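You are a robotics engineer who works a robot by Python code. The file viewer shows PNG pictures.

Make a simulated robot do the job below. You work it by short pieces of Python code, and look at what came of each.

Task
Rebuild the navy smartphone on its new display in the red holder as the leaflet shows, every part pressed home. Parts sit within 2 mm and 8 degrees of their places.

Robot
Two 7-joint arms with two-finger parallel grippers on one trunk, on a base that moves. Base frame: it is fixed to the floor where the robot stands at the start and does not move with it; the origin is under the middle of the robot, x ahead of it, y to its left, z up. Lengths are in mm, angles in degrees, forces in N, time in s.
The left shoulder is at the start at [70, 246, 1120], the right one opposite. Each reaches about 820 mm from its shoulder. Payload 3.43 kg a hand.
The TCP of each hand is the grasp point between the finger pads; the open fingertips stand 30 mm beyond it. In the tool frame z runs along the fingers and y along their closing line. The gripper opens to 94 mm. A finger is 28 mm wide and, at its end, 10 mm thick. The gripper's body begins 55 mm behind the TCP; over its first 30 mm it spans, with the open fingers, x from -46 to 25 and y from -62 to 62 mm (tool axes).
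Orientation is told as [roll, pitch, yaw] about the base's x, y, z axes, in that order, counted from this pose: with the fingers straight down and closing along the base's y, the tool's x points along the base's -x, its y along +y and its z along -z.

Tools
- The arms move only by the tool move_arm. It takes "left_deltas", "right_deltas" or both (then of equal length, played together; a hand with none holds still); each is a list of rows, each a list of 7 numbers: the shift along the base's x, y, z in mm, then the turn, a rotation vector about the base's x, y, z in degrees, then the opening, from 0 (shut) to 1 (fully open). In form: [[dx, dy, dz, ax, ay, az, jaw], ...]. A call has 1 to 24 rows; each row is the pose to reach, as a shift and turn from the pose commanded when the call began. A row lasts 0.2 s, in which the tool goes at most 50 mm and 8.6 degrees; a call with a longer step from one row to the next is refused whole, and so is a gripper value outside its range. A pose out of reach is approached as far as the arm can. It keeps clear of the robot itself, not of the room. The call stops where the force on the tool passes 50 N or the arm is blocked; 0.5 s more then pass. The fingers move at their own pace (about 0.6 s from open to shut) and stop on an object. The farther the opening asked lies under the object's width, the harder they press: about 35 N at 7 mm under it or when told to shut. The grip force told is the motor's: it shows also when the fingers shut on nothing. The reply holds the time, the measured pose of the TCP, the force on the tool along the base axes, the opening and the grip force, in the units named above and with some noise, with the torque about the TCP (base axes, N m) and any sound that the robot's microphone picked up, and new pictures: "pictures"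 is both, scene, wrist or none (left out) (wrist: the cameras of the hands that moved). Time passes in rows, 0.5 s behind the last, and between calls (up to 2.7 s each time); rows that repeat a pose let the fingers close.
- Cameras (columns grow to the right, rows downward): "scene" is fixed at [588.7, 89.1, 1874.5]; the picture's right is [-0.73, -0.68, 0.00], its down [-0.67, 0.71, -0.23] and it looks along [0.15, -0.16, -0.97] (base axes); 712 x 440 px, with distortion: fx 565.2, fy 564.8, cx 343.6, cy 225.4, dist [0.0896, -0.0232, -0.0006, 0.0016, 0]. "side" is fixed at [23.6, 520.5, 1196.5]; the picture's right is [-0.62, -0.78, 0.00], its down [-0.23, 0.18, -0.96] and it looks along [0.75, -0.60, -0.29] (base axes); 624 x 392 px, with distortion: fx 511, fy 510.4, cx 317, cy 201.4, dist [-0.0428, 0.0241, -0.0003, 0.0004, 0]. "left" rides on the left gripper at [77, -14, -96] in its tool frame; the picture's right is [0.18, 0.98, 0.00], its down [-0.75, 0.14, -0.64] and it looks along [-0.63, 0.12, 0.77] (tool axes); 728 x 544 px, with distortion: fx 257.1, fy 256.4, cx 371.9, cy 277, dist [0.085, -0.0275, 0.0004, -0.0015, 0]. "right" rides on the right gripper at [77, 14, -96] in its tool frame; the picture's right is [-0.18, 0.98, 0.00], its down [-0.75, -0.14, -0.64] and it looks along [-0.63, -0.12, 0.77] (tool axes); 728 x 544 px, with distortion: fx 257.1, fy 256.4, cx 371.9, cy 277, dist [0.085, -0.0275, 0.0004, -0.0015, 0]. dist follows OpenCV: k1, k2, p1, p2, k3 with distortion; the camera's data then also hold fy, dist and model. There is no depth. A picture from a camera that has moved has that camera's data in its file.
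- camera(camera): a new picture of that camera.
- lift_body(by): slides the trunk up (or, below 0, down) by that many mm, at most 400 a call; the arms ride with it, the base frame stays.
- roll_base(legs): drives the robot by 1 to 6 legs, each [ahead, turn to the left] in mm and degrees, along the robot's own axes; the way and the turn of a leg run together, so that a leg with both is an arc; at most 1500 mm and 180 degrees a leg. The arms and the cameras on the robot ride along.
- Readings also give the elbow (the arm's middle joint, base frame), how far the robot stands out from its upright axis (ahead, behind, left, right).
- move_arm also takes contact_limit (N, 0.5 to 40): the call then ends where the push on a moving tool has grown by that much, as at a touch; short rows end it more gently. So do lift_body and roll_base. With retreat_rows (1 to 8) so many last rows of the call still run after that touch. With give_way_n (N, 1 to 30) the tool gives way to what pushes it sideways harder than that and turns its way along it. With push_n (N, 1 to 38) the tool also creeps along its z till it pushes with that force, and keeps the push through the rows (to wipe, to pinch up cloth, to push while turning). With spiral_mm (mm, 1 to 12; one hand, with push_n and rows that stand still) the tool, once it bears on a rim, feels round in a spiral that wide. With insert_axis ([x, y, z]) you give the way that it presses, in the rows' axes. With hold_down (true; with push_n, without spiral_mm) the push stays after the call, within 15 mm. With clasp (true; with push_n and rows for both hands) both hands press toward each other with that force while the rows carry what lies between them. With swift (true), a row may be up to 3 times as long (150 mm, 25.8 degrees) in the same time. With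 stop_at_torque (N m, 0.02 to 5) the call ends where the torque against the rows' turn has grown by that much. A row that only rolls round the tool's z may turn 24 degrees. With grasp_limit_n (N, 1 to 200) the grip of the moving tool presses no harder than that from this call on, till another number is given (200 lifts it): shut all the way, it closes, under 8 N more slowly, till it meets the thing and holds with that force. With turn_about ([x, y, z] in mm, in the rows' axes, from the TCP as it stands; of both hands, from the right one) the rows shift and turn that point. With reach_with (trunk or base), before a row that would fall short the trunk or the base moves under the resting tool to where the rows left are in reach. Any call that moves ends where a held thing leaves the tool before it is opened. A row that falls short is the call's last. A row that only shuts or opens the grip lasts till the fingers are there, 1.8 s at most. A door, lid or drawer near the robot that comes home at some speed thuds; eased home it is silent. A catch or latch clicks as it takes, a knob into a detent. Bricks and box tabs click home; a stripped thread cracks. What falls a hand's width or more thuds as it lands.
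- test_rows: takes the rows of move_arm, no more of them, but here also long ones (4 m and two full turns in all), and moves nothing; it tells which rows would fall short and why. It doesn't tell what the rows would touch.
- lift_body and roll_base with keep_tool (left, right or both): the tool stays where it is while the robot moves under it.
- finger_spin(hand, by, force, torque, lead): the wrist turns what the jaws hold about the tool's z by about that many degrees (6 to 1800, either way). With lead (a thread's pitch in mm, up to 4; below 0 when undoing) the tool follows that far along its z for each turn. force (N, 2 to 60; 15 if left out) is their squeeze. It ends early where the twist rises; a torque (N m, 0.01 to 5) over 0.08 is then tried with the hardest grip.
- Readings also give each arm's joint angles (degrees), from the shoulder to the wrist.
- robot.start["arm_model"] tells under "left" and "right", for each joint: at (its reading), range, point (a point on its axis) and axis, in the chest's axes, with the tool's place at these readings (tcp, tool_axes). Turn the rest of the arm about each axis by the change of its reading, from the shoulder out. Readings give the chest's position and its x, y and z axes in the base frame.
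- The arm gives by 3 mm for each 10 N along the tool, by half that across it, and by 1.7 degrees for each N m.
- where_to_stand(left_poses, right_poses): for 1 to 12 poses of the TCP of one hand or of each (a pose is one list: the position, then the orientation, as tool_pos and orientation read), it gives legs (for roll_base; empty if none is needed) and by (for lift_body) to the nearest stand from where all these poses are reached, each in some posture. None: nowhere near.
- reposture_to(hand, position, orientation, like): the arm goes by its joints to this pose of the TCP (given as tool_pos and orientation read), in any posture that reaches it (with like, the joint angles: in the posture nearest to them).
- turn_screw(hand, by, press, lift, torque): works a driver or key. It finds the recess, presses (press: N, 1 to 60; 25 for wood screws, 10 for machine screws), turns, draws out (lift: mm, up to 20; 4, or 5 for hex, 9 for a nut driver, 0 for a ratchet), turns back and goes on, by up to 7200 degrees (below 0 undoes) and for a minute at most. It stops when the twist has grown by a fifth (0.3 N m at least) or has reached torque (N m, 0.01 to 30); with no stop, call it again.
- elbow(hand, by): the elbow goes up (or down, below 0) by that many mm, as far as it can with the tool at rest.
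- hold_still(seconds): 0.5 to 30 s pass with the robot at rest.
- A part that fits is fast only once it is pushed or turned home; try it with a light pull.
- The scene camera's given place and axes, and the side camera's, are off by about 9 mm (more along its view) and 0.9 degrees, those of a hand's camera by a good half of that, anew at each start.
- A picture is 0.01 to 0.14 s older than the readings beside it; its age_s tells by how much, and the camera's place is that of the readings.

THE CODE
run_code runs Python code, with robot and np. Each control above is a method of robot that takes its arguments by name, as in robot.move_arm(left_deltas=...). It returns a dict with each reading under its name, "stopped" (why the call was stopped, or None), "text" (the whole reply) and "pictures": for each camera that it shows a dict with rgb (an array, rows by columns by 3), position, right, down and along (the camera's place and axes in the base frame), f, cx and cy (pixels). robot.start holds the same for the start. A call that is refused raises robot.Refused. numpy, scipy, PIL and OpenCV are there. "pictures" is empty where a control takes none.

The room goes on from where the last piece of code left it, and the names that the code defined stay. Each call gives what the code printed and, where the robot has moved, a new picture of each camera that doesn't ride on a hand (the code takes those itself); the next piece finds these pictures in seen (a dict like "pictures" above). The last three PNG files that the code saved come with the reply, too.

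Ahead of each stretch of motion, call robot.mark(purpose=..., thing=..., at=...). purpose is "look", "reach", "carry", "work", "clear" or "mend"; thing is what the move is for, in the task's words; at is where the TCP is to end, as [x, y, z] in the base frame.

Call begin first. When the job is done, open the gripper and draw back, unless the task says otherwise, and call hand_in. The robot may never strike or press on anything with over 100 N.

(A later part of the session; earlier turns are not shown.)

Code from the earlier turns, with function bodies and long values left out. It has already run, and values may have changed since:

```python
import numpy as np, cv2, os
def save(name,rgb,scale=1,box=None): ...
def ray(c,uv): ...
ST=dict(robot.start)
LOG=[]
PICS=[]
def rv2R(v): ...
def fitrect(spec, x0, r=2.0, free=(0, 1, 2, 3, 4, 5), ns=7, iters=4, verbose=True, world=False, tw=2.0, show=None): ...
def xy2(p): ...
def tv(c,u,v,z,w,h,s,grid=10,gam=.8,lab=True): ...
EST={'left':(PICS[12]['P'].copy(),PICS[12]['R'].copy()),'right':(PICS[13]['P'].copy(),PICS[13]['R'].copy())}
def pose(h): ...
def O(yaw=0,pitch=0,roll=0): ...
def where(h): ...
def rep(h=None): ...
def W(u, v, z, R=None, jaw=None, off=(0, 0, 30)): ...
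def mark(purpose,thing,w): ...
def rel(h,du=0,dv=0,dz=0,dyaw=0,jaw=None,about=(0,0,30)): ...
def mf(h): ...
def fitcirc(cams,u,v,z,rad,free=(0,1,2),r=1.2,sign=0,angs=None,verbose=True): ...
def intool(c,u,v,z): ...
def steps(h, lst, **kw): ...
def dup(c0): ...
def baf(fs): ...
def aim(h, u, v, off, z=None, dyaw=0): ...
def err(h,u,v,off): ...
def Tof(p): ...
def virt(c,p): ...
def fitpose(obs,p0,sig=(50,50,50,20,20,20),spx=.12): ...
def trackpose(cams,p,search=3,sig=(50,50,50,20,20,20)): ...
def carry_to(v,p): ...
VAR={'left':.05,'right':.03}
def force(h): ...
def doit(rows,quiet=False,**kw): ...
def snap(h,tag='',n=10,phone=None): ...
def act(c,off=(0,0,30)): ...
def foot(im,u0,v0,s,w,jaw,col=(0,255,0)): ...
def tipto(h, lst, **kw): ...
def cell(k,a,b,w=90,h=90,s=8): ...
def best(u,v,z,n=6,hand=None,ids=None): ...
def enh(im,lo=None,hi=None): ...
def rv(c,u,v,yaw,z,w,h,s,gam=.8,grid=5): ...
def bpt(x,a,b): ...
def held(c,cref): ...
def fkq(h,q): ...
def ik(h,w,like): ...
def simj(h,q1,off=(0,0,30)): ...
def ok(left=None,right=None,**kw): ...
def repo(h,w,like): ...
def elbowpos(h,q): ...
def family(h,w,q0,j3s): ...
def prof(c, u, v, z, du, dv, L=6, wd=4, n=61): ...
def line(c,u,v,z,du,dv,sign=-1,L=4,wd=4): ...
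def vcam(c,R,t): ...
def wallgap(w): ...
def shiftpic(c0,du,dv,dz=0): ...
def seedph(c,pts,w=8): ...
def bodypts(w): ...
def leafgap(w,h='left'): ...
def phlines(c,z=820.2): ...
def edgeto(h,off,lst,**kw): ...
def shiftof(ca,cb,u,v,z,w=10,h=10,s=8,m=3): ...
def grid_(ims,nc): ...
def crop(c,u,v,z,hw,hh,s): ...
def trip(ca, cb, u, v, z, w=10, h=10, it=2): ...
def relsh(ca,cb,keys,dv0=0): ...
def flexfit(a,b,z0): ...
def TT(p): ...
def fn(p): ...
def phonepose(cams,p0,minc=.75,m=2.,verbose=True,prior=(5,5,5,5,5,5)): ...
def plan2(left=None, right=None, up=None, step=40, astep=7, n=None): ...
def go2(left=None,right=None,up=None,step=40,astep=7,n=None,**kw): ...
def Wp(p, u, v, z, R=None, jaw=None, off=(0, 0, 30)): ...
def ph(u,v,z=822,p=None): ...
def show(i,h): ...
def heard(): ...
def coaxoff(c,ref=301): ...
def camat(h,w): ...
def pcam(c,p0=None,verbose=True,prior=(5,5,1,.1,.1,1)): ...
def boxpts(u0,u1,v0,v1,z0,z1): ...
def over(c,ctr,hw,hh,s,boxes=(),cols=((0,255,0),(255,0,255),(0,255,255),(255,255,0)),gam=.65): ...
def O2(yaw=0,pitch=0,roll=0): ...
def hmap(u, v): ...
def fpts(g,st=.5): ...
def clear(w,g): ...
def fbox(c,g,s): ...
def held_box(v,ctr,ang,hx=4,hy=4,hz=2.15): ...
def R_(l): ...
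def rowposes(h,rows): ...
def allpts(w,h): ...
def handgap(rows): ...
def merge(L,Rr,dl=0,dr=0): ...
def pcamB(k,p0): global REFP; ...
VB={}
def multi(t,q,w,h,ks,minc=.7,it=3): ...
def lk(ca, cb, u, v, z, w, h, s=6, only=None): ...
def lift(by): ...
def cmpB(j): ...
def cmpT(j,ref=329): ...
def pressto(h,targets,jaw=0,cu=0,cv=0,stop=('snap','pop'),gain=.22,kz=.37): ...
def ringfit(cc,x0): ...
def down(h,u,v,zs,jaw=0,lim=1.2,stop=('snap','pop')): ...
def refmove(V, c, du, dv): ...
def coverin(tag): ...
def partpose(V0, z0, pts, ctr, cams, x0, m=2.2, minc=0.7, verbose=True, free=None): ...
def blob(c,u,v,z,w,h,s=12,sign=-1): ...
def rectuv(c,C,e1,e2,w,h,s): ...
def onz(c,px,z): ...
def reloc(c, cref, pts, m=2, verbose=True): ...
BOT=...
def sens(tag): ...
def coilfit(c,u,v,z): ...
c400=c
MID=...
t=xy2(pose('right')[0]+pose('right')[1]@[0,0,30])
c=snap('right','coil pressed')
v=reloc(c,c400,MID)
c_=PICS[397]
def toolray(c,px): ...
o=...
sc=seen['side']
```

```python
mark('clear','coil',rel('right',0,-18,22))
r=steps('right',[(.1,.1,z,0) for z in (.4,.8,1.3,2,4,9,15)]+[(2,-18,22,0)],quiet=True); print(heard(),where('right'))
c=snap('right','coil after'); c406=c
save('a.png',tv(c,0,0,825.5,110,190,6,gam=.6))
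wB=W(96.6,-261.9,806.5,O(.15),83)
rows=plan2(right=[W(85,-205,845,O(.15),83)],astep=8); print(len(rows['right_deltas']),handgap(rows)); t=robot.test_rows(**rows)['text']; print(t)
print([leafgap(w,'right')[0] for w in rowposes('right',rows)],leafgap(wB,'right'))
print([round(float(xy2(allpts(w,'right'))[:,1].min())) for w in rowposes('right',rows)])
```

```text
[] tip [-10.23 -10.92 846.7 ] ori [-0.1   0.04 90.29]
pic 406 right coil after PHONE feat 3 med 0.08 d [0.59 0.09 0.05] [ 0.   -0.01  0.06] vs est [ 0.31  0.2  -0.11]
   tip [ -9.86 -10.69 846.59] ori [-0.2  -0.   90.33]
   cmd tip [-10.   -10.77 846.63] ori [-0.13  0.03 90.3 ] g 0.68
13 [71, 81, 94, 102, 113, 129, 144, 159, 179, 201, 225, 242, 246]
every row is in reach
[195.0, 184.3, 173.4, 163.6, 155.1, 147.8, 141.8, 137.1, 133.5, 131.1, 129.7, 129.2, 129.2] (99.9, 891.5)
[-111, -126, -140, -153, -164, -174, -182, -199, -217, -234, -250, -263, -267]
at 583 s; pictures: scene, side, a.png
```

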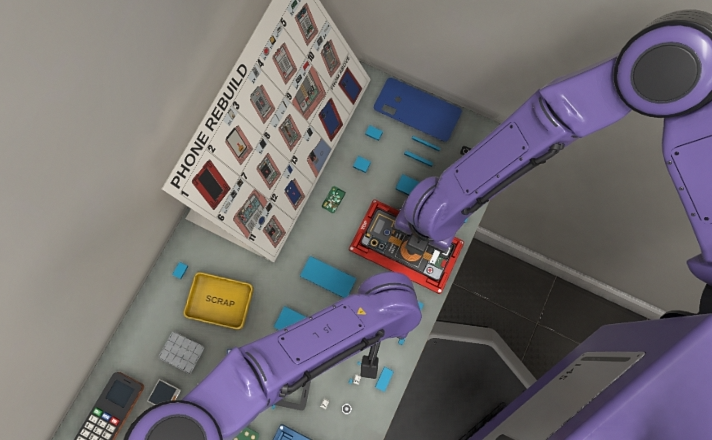

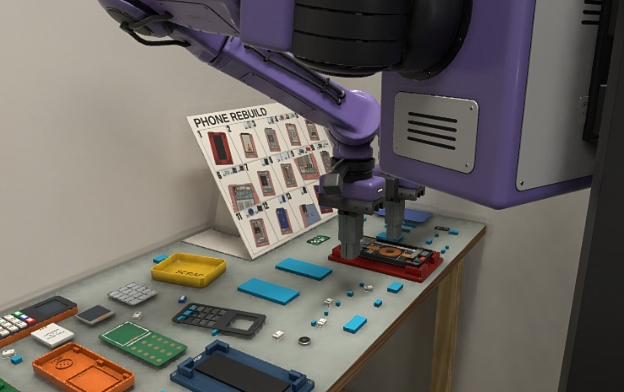

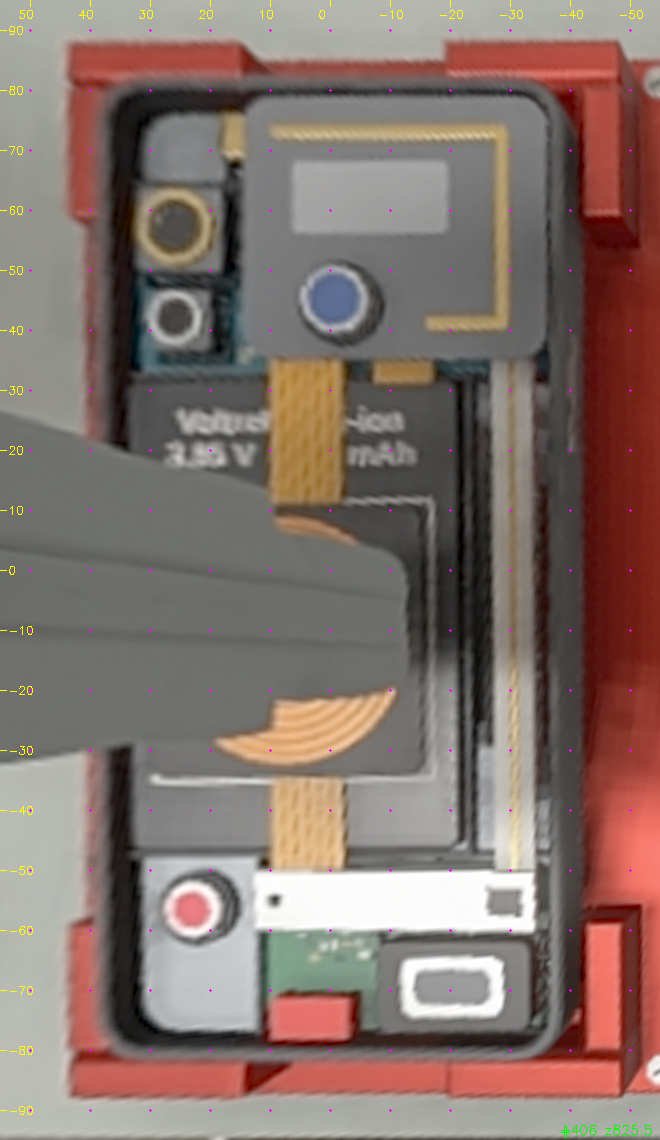

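```python
for r in LOG:
    if r.get('time_s',0)>440:
        ex=[l for l in r['text'].split('\n') if 'heard' in l]
        if ex: print(r['time_s'],ex)
ref=PICS[400]
v406=reloc(c406,ref,MID)
A=PICS[380]
for name,q in (('comps',(-65,2.2,820.3,12,7)),('speaker',(-70,-20,824.4,22,13)),('seal',(-73,4.5,824.2,17,5))): print(name,trip(A,ref,*q))
v384=reloc(PICS[384],A,BOT)
for name,q in (('br hole',(-55.3,9.9,825,6,6)),('br sq',(-55.3,-28.6,825,9,9)),('motor',(-56,24.5,822,13,13))): print(name,trip(v384,ref,*q))
print('sensor',fitcirc([ref,v406],43.3,-2,827.8,4.35,r=1,sign=1,free=(0,1,3)))
V396=VB[396]; V400,p=pcamB(400,[0,-1,822.1,0,0,-.1]); print(fitcirc([V396,V400],43.3,-1.2,827.8,4.35,r=1,sign=1,free=(0,1,3)))
fitcirc([V400],43.3,-1.2,827.75,4.35,r=1,sign=1)
xF=fitrect([(ref,'T',-28,28,0),(ref,'B',-28,28,0),(ref,'L',-70,-62,0),(ref,'L',45,70,0),(v406,'L',-70,-35,0),(v406,'L',30,70,0),(v406,'T',-28,28,0),(v406,'B',-28,28,0)],[-.6,-.4,0.1,81.5,38.65,826.6],free=(0,1,2,3),r=1.0)
save('a.png',np.hstack([tv(ref,0,0,826.6,110,190,6,gam=.6),tv(v406,0,0,826.6,110,190,6,gam=.6)]))
```

```text
440.8 ['heard: snap']
444.0 ['heard: pop']
455.4 ['heard: snap']
456.2 ['heard: pop, pop']
459.2 ['heard: snap']
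479.0 ['heard: snap']
498.0 ['heard: snap']
512.2 ['heard: snap']
526.8 ['heard: snap']
548.1 ['heard: snap']
565.4 ['heard: snap']
581.3 ['heard: snap']
reloc [-1.   -0.54  0.43] n 6 rms 0.11
comps ([-65.97, 1.37, 821.04], 0.55, 0.8)
speaker ([-70.77, -20.67, 824.98], 0.88, 0.9)
seal ([-73.89, 3.68, 824.91], 0.92, 0.8)
reloc [-0.1   0.35 -0.34] n 8 rms 0.24
br hole ([-56.2, 9.16, 825.65], 0.95, 0.6)
br sq ([-56.27, -29.28, 825.7], 0.94, 1.0)
motor ([-55.37, 26.0, 823.59], 0.37, 1.4)
circle u 44.21 v -1.31 D 8.70 z 825.92 rms 0.11 n 48
sensor [ 44.21  -1.31   4.35 825.92]
phone [ -0.29  -1.67 823.41   0.    -0.    -0.25] n 2 rms px 0.02 []
circle u 44.16 v -0.03 D 8.70 z 825.39 rms 0.35 n 43
[ 44.16  -0.03   4.35 825.39]
circle u 43.14 v -1.20 D 8.44 z 827.75 rms 0.09 n 24
u -0.97 v -0.22 yaw -0.03 L 163.59 W 77.30 z 826.60 | 400T 0.02~0.07 400B -0.05~0.10 400L -0.26~0.34 406L 0.55~0.42 406T 0.05~0.13 406B -0.04~0.13
at 583 s; pictures: a.png
```

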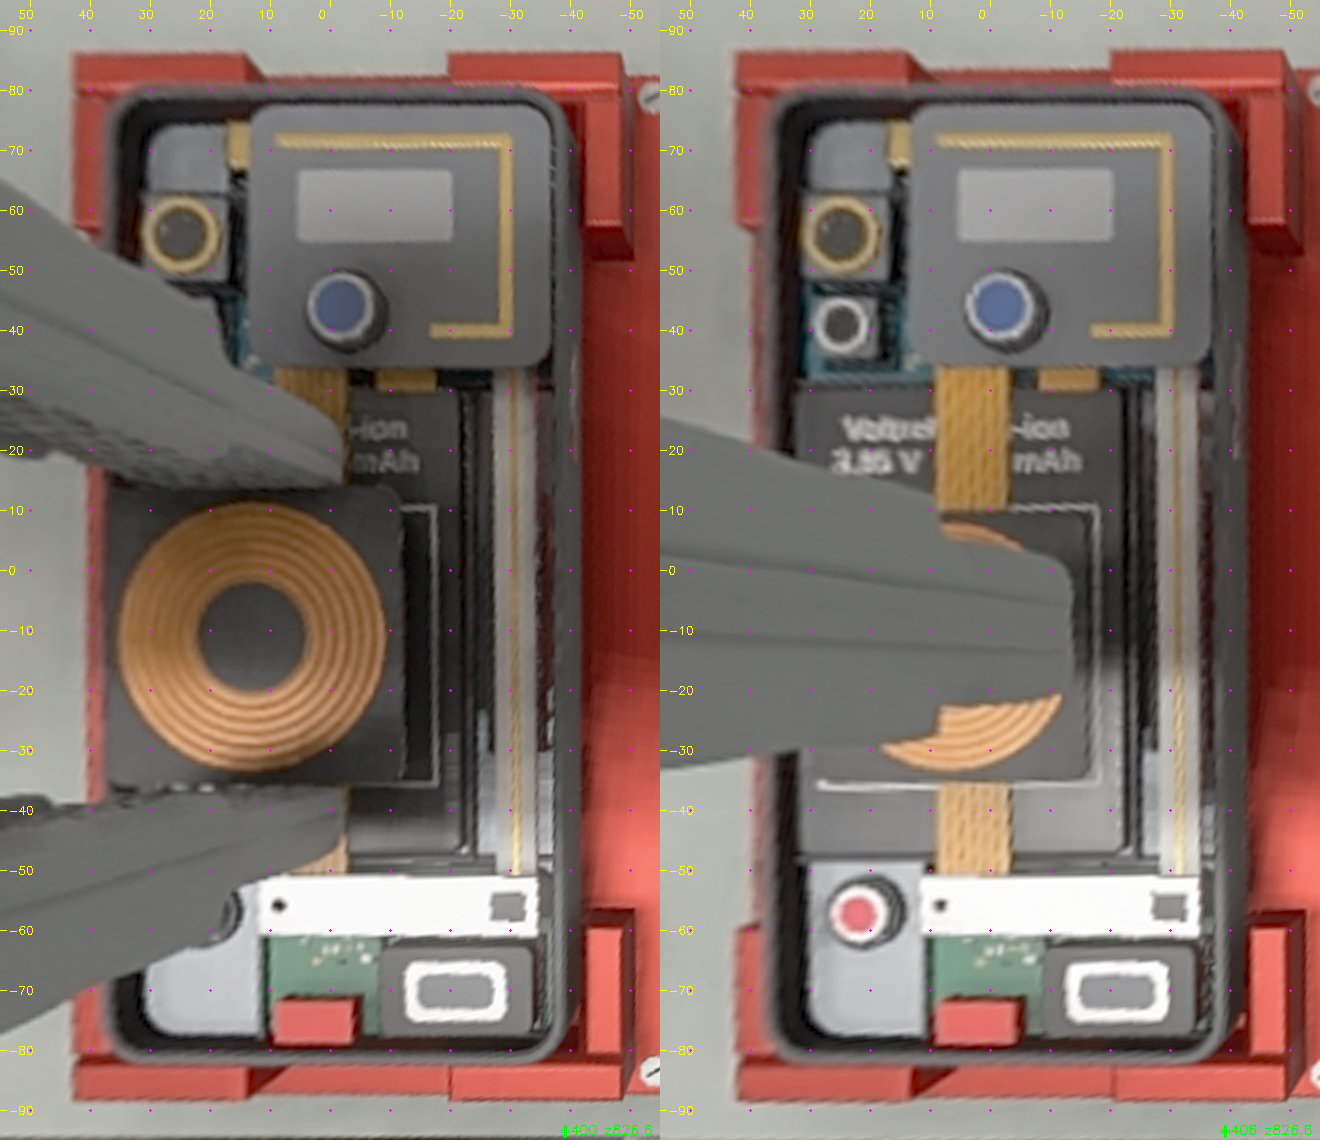

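```python
mark('reach','back cover',wB)
rows=plan2(right=[W(88,-222,838,O(.15),83)],astep=8)
r=doit(rows); c=snap('right','toward back cover'); save('a.png',c['rgb'],2)
```

```text
right tip [  87.83 -221.28  837.76] ori [0.01 0.01 0.17] | read tip [  87.71 -220.84  837.62] F [ 0.9 -0.1 -0.6] T [-0.02  0.02 -0.01] open 83.0 grip 0.1 q [107, 19, 27, 75, -34, -52, 15] elb [-160, -206, 1282]
  t 586.9 stopped: None chest z 1226.6 ["right joints allow a turn about the tool's z of: [200.0, -200.0]"]
pic 407 right toward back cover table feat 6 med 0.09 d [ 0.01 -0.61 -0.32] [-0.02 -0.04  0.01] vs est [ 0.08 -0.27 -0.34]
   tip [  87.9  -221.55  837.42] ori [0.   0.02 0.31]
   cmd tip [  87.9  -221.54  837.44] ori [0.01 0.01 0.21] g 0.95
at 587 s; pictures: scene, side, a.png
```

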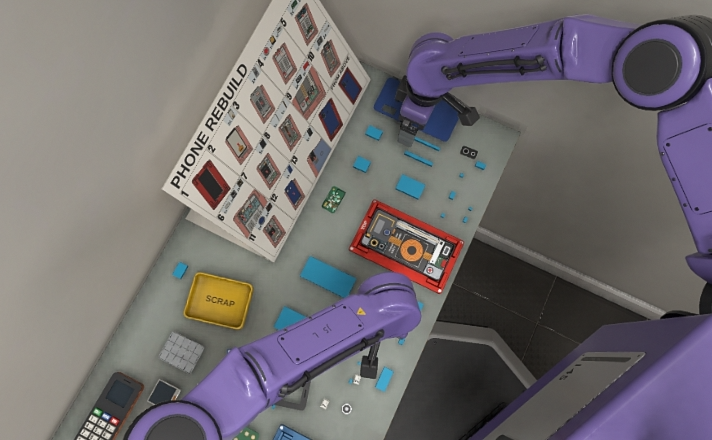

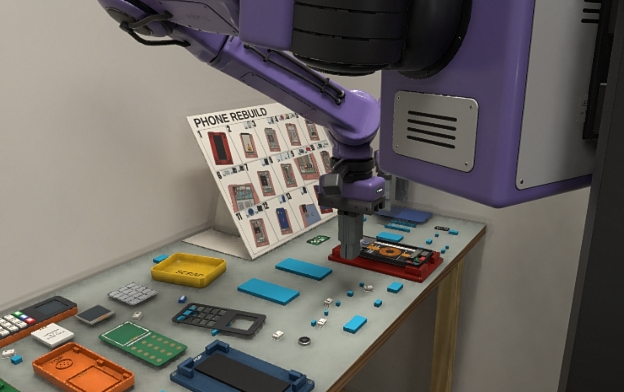

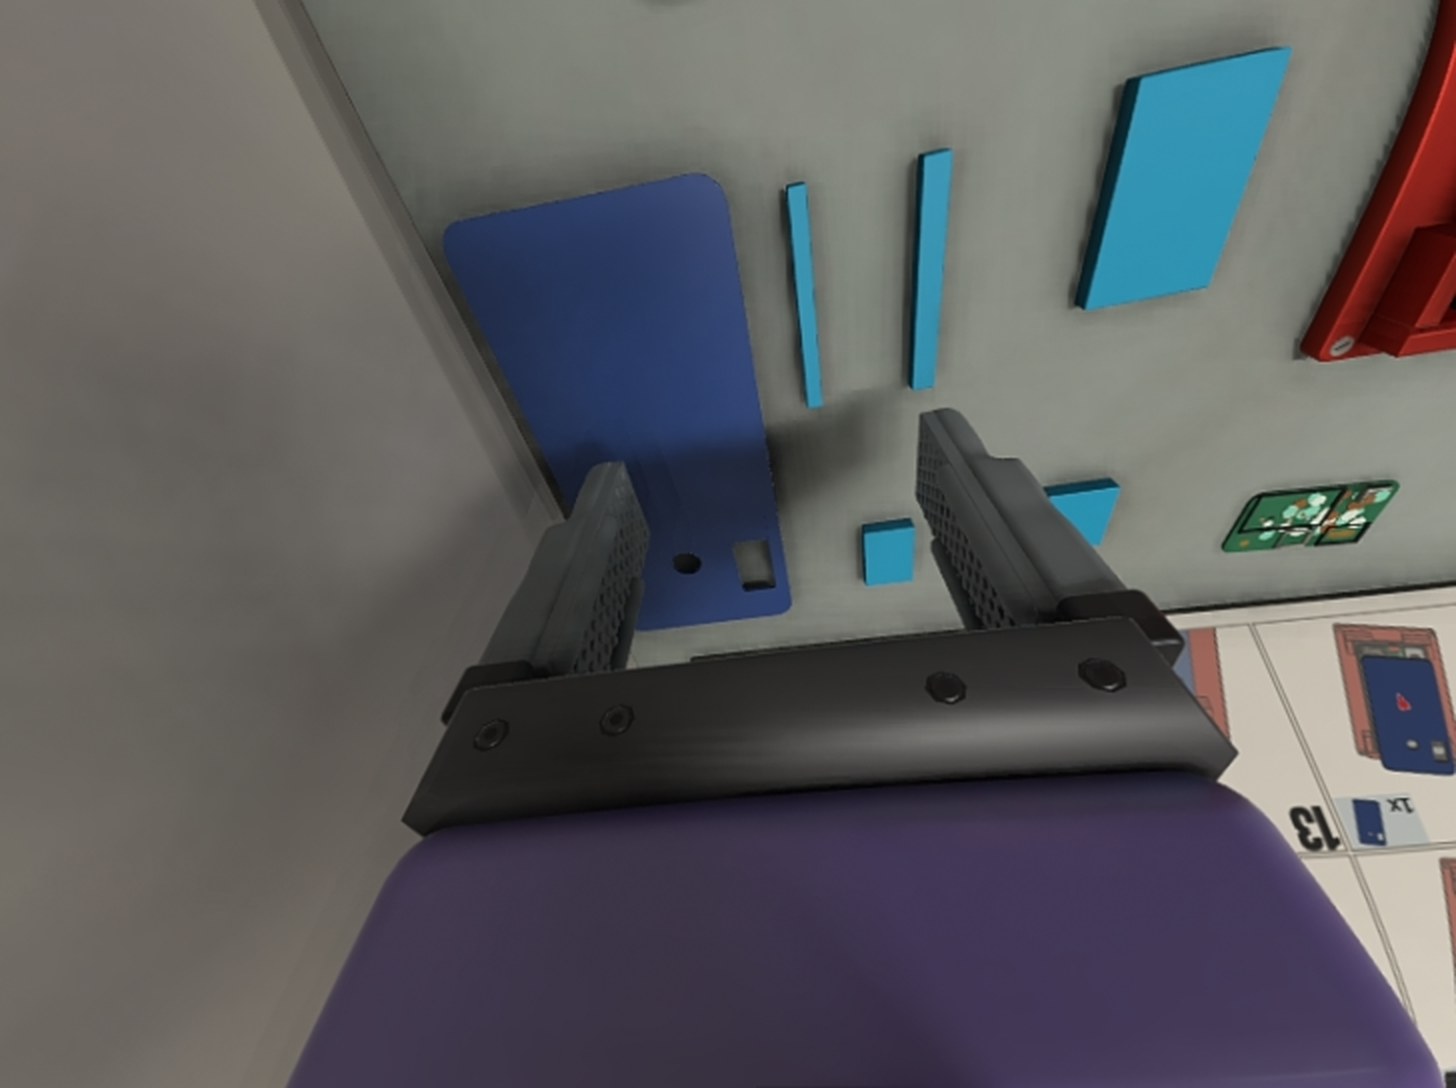

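```python
x=fitrect([(c,'L',-70,70,0),(c,'B',-28,28,0),(c,'T',-15,28,0),(c,'R',-70,0,0)],[96.63,-261.69,.16,81.65,39,809.23],free=(0,1,2,3,4),r=1.2)
save('a.png',np.hstack([tv(c,90,-225,808,60,100,9,gam=.7),tv(187,60,-225,808,60,100,9,gam=.7)]))
sc=PICS[349]
save('b.png',grid_([tv(k,95,-230,805,60,180,5,gam=.45) for k in (349,348,375,366,380,171)],6))
```

```text
u 97.28 v -261.85 yaw 0.08 L 163.71 W 78.06 z 809.23 | 407L -0.04~0.20 407B 0.01~0.04 407T 0.04~0.13 407R -0.03~0.09
at 587 s; pictures: a.png, b.png
```

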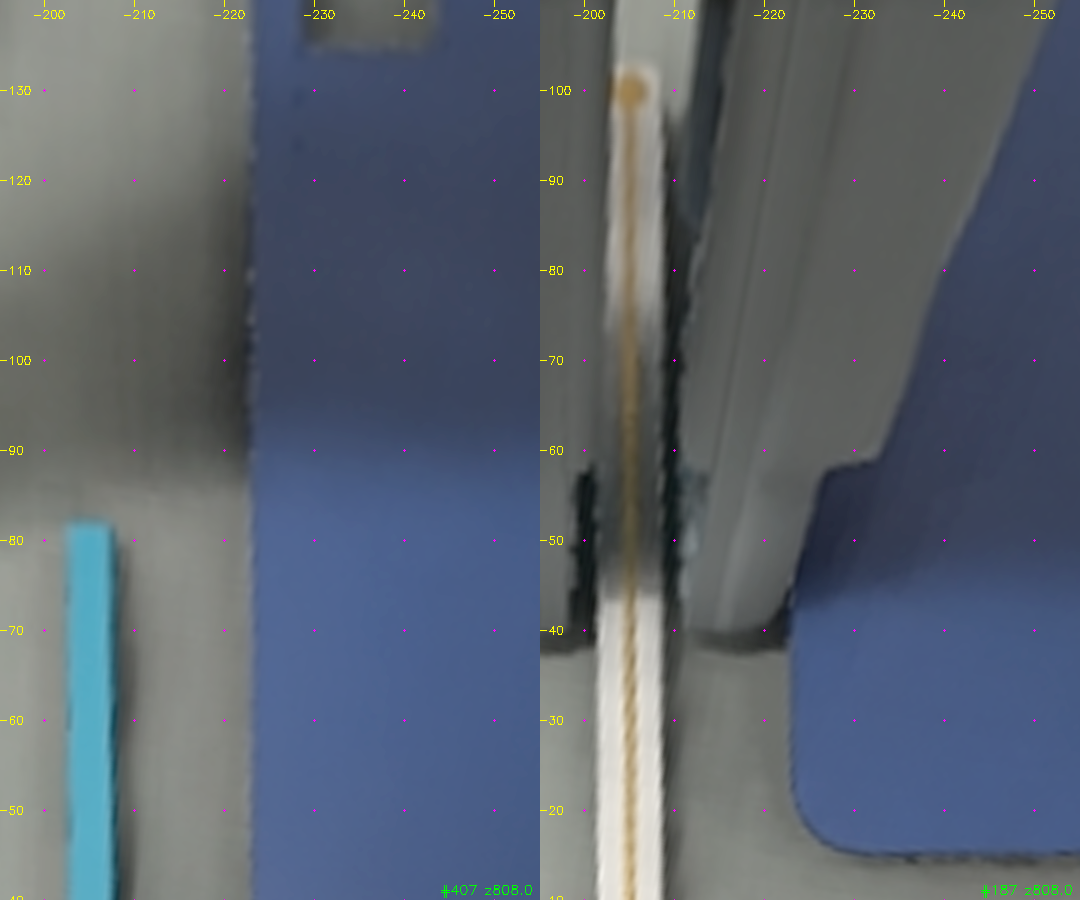

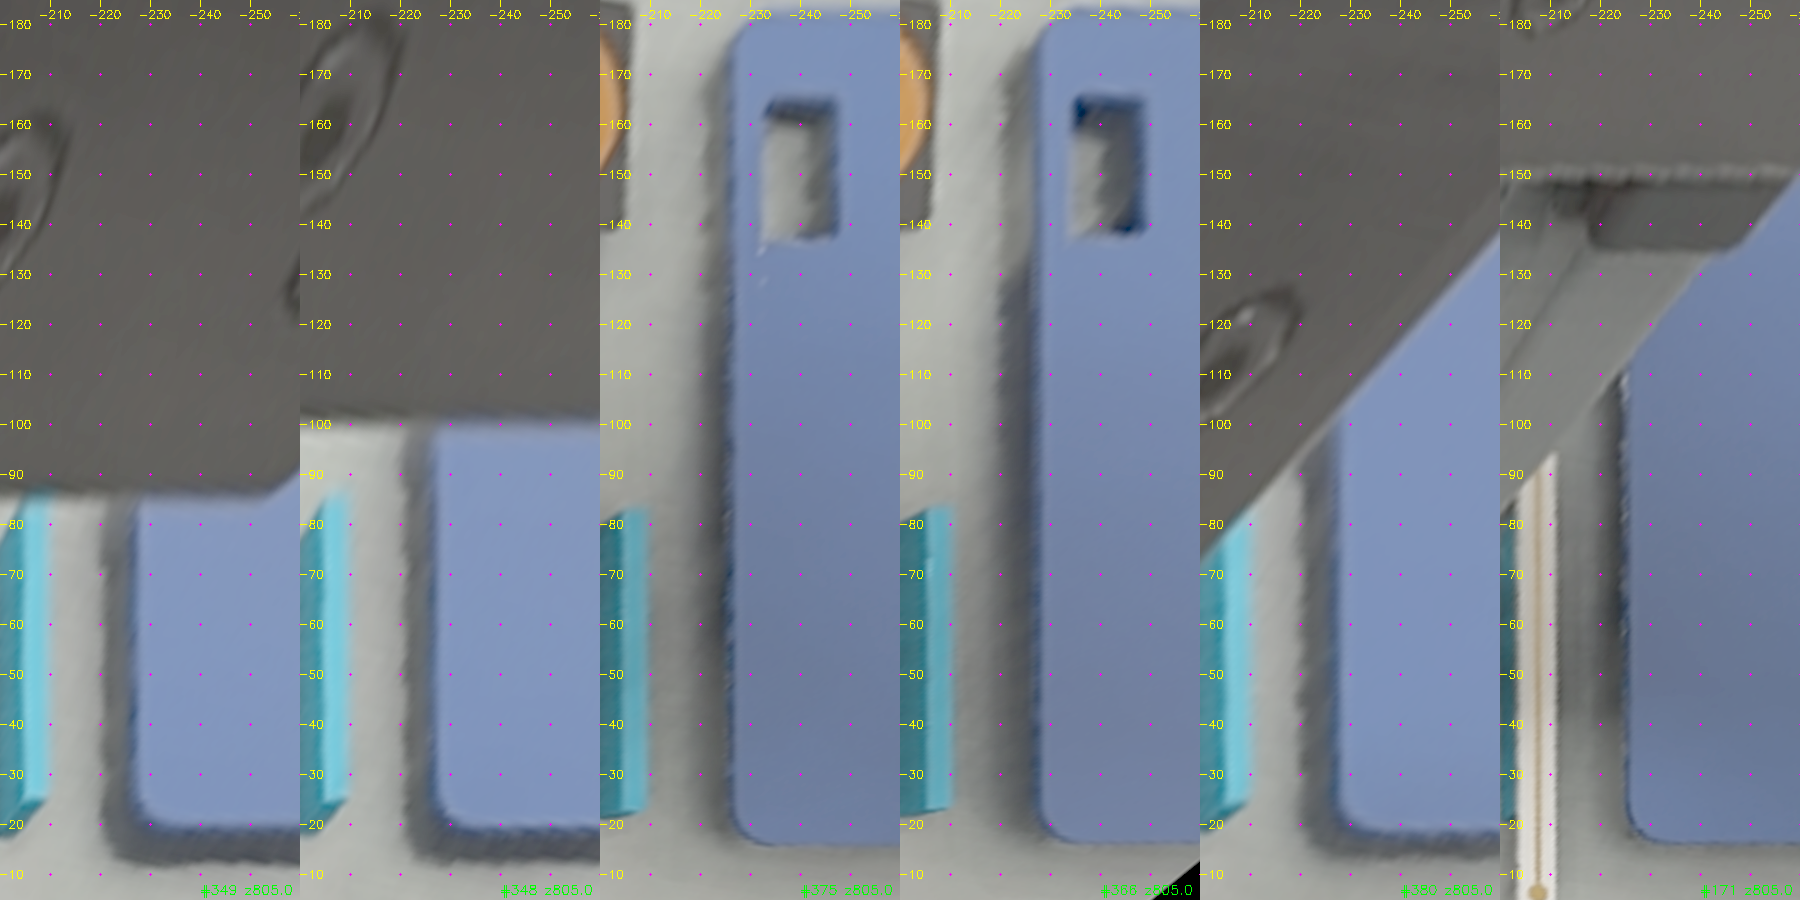

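```python
r=go2(right=[W(95,-252,824,O(.1),83),W(97.2,-261.6,814,O(.1),83)],step=20,contact_limit=6)
c=snap('right','over back cover'); print(heard())
def bcfit(c,u,v,z,free=(0,1,2,3,4)): return fitrect([(c,'L',-70,-25,0),(c,'B',-28,28,0),(c,'T',-28,28,0),(c,'R',-70,-25,0),(c,'L',55,70,0),(c,'R',55,70,0)],[u,v,.1,81.7,39,z],free=free,r=1.2)
x=bcfit(c,97,-261.8,809.23); fitcirc([c],141,-263.6,809.23,5.9,r=1.2)
save('a.png',c['rgb'],2)
```

```text
right tip [  97.07 -261.58  813.92] ori [0.01 0.02 0.13] | read tip [  96.07 -261.44  813.25] F [ 0.1 -0.4  0.3] T [-0.04 -0.01 -0.01] open 83.0 grip 0.0 q [99, 20, 29, 63, -31, -55, 8] elb [-155, -210, 1244]
  t 589.3 stopped: None chest z 1226.6 ["right joints allow a turn about the tool's z of: [200.0, -190.0]"]
pic 408 right over back cover table feat 6 med 0.07 d [0.23 0.31 0.67] [ 0.04  0.   -0.01] vs est [-0.65  0.22 -0.05]
   tip [  96.37 -261.32  813.87] ori [0.1  0.11 0.32]
   cmd tip [  96.71 -261.45  813.89] ori [0.03 0.04 0.19] g 0.53
[]
u 96.72 v -261.85 yaw -0.02 L 163.27 W 77.78 z 809.23 | 408L -0.02~0.10 408B 0.02~0.07 408T 0.02~0.07 408R 0.01~0.09
circle u 140.77 v -263.72 D 11.73 z 809.23 rms 0.15 n 24
at 589 s; pictures: scene, side, a.png
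```

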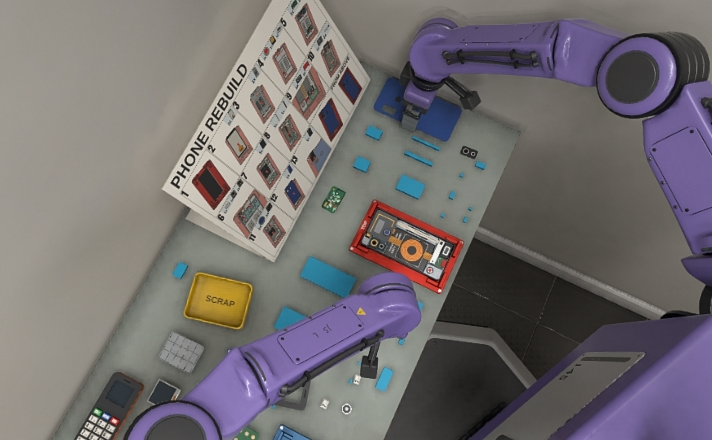

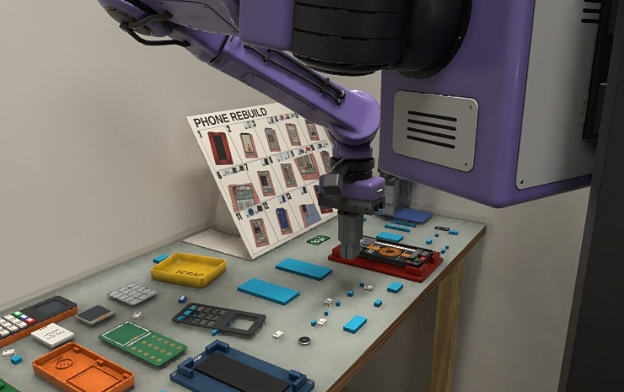

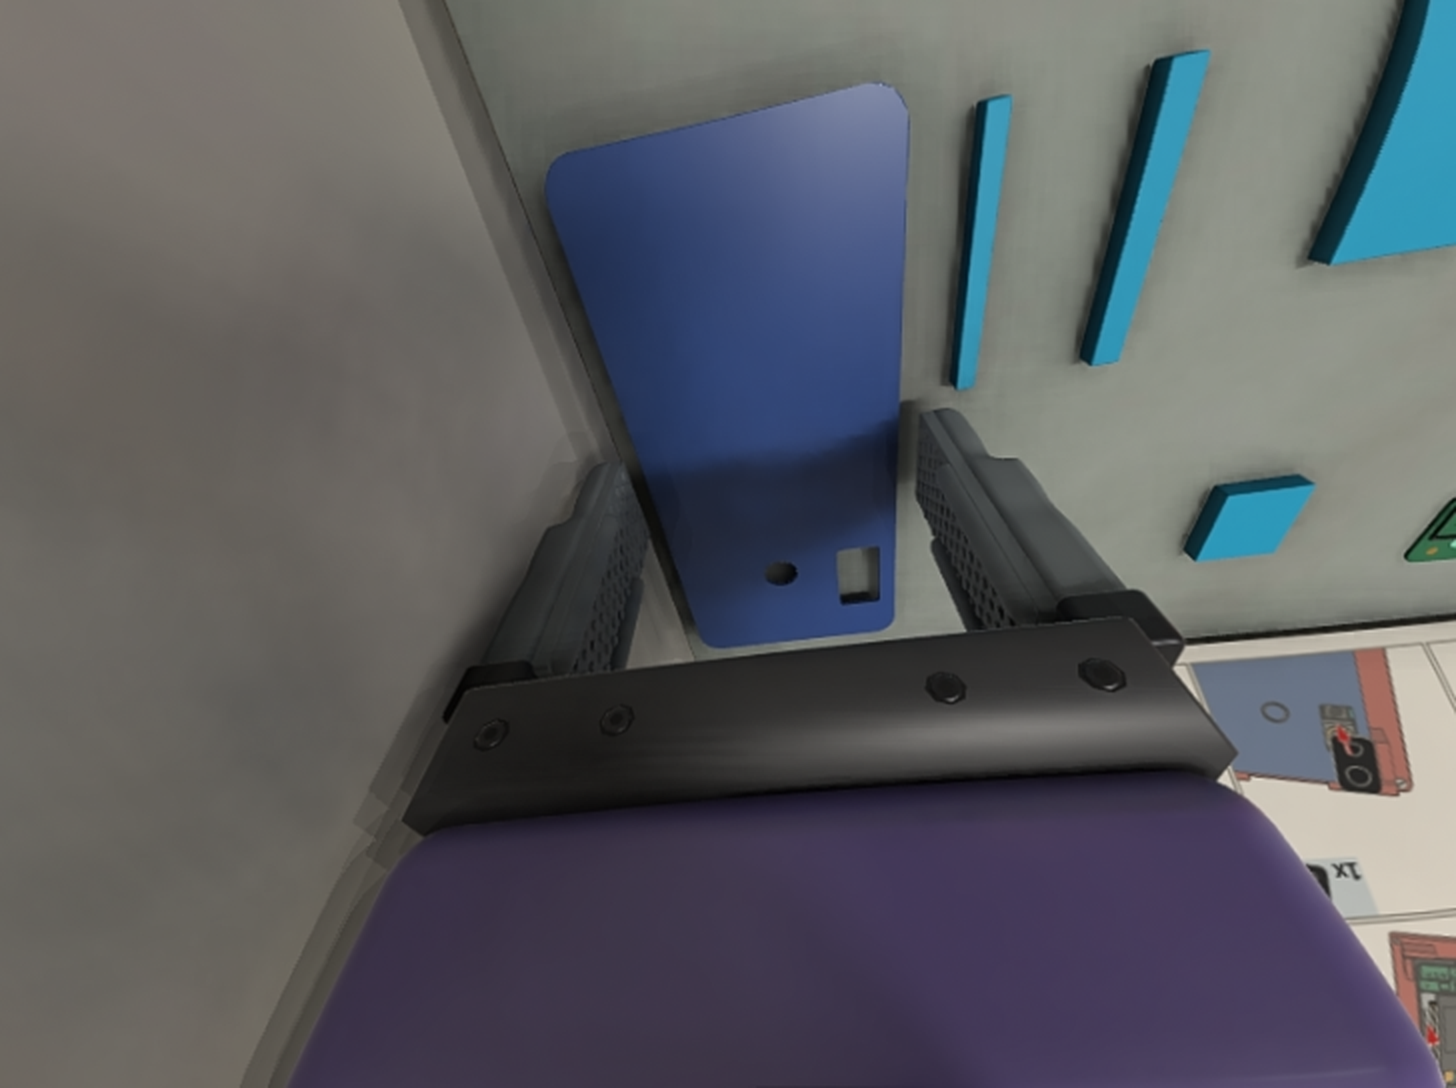

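```python
Rn=rv2R([0,0,-.25])@pose('right')[1]
r=go2(right=[W(96.8,-262.1,809,Rn,82),W(96.8,-262.1,806.3,Rn,82)],n=3); 
c=snap('right','around back cover'); print(heard()); x=bcfit(c,96.7,-261.8,809.23); fitcirc([c],141,-263.6,809.23,5.9,r=1.2)
```

```text
right tip [  96.84 -262.11  806.28] ori [ 0.    0.04 -0.05] | read tip [  97.51 -262.08  805.98] F [0.2 0.3 0.4] T [-0.03 -0.01 -0.01] open 81.6 grip 0.0 q [98, 20, 29, 62, -31, -55, 8] elb [-157, -207, 1239]
  t 590.3 stopped: None chest z 1226.3 ["right joints allow a turn about the tool's z of: [200.0, -190.0]"]
pic 409 right around back cover table feat 6 med 0.08 d [-0.31  0.12  0.24] [0.02 0.   0.02] vs est [0.35 0.32 0.21]
   tip [  97.21 -261.89  806.49] ori [-0.2   0.01  0.04]
   cmd tip [  96.97 -262.02  806.36] ori [-0.06  0.03 -0.02] g 0.36
[]
u 96.10 v -261.37 yaw 0.01 L 160.95 W 77.72 z 809.23 | 409L 0.01~0.13 409B 0.01~0.07 409T -0.06~0.18 409R 0.01~0.07
circle u 141.17 v -263.28 D 11.64 z 809.23 rms 0.12 n 24
at 590 s; pictures: scene, side
```

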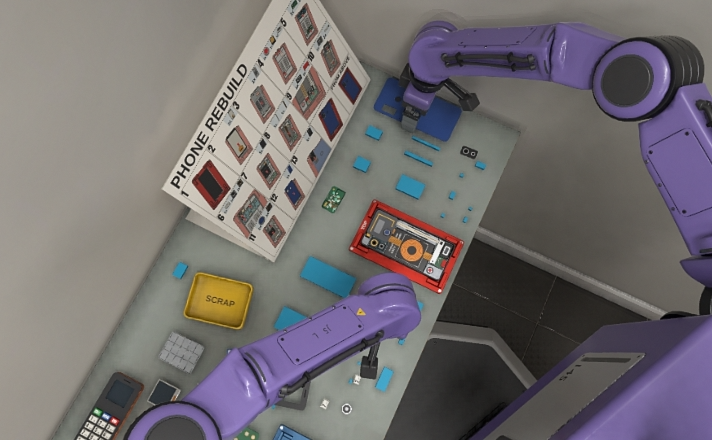

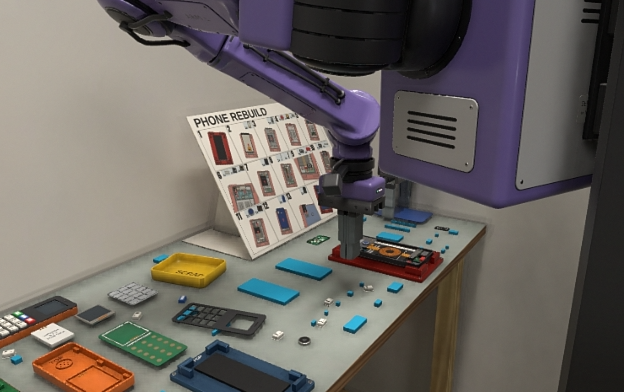

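```python
steps('right',[(0,.1,0,0)]*2,quiet=True,grasp_limit_n=14); rep('right')
if ST['right_grip_force']<5:
    steps('right',[(0,0,0,0)]*2,quiet=True); rep('right')
c=snap('right','back cover pinched'); cBC=c
def bcfit(c,u,v,z,yaw=0,free=(0,1,2,4)): return fitrect([(c,'L',-70,-25,0),(c,'B',-28,28,0),(c,'R',-70,-25,0),(c,'L',50,68,0),(c,'R',50,68,0)],[u,v,yaw,81.65,38.9,z],free=free,r=1.2)
xbc=bcfit(c,96.9,-261.6,809.23); xh=fitcirc([c],141,-263.4,809.23,5.9,r=1.2)
save('a.png',c['rgb'],2)
```

```text
right tip [  96.98 -261.94  806.33] ori [-0.08  0.03 -0.02] | read tip [  97.28 -262.21  805.67] F [-0.  -0.1  0.3] T [0.   0.   0.03] open 77.5 grip 12.1 q [98, 20, 28, 62, -31, -55, 8] elb [-157, -207, 1239]
  t 591.1 stopped: None chest z 1226.3 ["right joints allow a turn about the tool's z of: [200.0, -190.0]"]
pic 410 right back cover pinched table feat 6 med 0.09 d [-0.47  0.4   0.2 ] [0.02 0.01 0.03] vs est [-0.22  0.36 -0.19]
   tip [  96.78 -261.64  806.14] ori [-0.19 -0.    0.02]
   cmd tip [  96.93 -261.86  806.28] ori [-0.11  0.02 -0.  ] g 0.27
u 96.90 v -261.58 yaw -0.03 L 163.30 W 77.86 z 809.23 | 410L 0.01~0.11 410B 0.03~0.07 410R 0.02~0.08
circle u 141.00 v -263.27 D 11.62 z 809.23 rms 0.16 n 24
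at 591 s; pictures: scene, side, a.png
```

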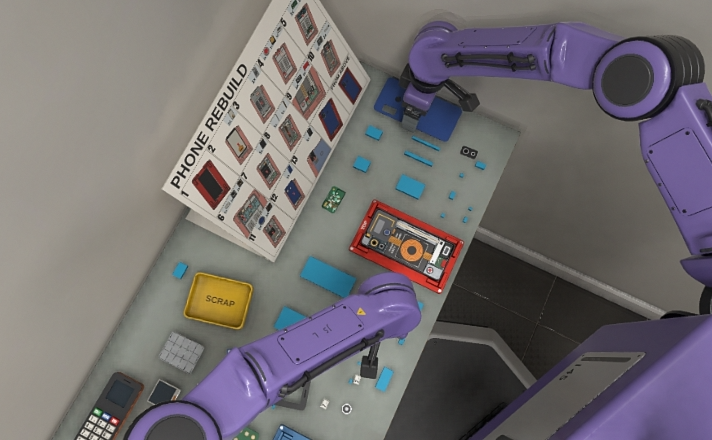

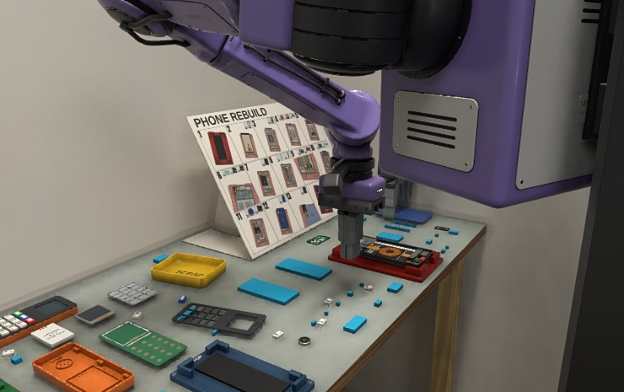

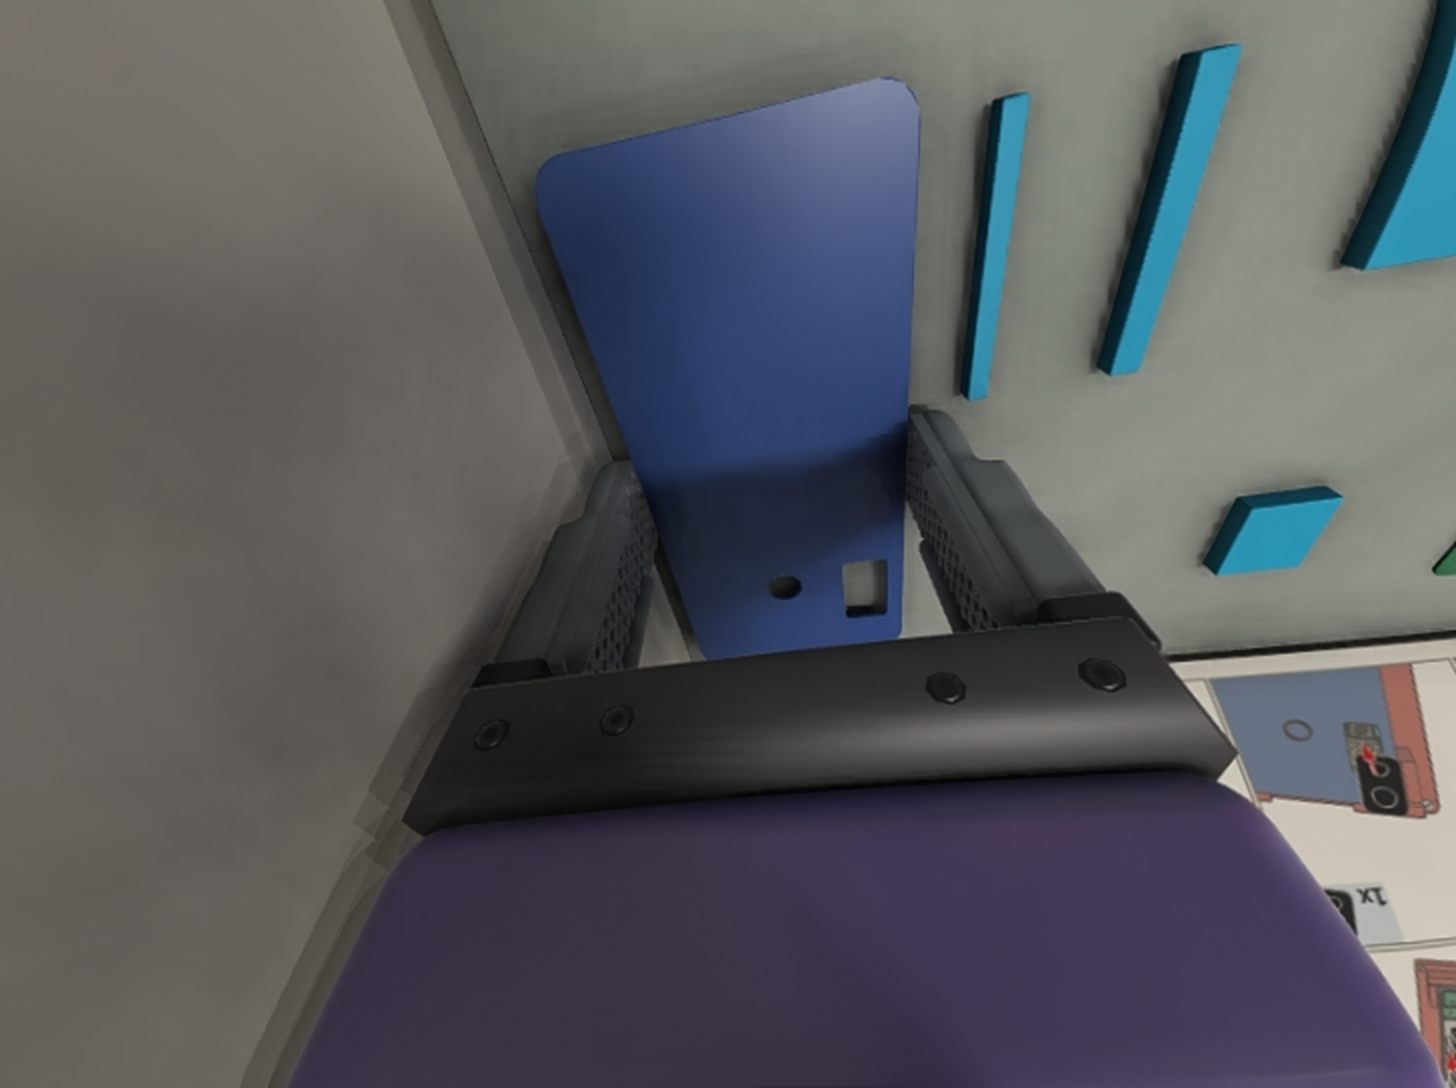

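```python
BC=intool(cBC,96.9,-261.58,809.23); BH=intool(cBC,141.0,-263.3,809.23); print(BC,BH)
wb=W(-.3,-88,850,O(0),0,off=BC)
rows=plan2(right=[W(88,-235,845,O(0),0),wb],up={'right':16},step=32); print(len(rows['right_deltas']),handgap(rows)); t=robot.test_rows(**rows)['text']; print(t)
print([xy2(w[0]+w[1]@BC).round().tolist() for w in rowposes('right',rows)])
if 'every row' in t and min(handgap(rows))>25:
    mark('carry','back cover',W(-.3,-.3,829,O(0),0,off=BC))
    r=doit(rows); print(heard()); c=snap('right','back cover beside phone')
    H=held(c,cBC); bcfit(H,96.9,-261.6,809.23); fitcirc([H],141,-263.4,809.23,5.9,r=1.2)
    save('a.png',c['rgb'],2); save('b.png',tv(c,0,0,826.6,110,190,6,gam=.6))
```

```text
[-0.12  0.05 26.91] [-44.22  -1.68  26.92]
12 [304, 303, 303, 296, 278, 254, 231, 206, 183, 158, 137, 130]
every row is in reach
[[97.0, -262.0, 816.0], [97.0, -262.0, 823.0], [97.0, -262.0, 825.0], [95.0, -255.0, 831.0], [89.0, -237.0, 846.0], [75.0, -213.0, 848.0], [60.0, -189.0, 849.0], [46.0, -165.0, 849.0], [32.0, -141.0, 849.0], [17.0, -117.0, 850.0], [4.0, -96.0, 850.0], [-0.0, -88.0, 850.0]]
right tip [ -0.43 -88.31 847.31] ori [ 0.03  0.02 -0.  ] | read tip [ -0.49 -88.89 848.31] F [0.6 0.  0.6] T [-0.02 -0.   -0.02] open 77.5 grip 12.2 q [123, 7, 20, 109, -45, -30, 36] elb [-150, -147, 1363]
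  t 594.0 stopped: None chest z 1229.4 ["right joints allow a turn about the tool's z of: [180.0, -230.0]"]
[]
pic 411 right back cover beside phone table feat 6 med 0.06 d [-0.17  0.05 -0.1 ] [ 0.01 -0.   -0.01] vs est [ 0.24 -0.73  0.35]
   tip [ -0.26 -88.94 847.66] ori [ 0.22  0.17 -0.05]
   cmd tip [ -0.26 -88.86 847.59] ori [ 0.08  0.06 -0.02] g 0.79
u 96.83 v -261.53 yaw -0.01 L 163.30 W 77.90 z 809.23 | 411L -0.01~0.13 411B -0.00~0.19 411R 0.01~0.07
circle u 139.99 v -263.35 D 11.18 z 809.23 rms 0.18 n 24
at 594 s; pictures: scene, side, a.png, b.png
```

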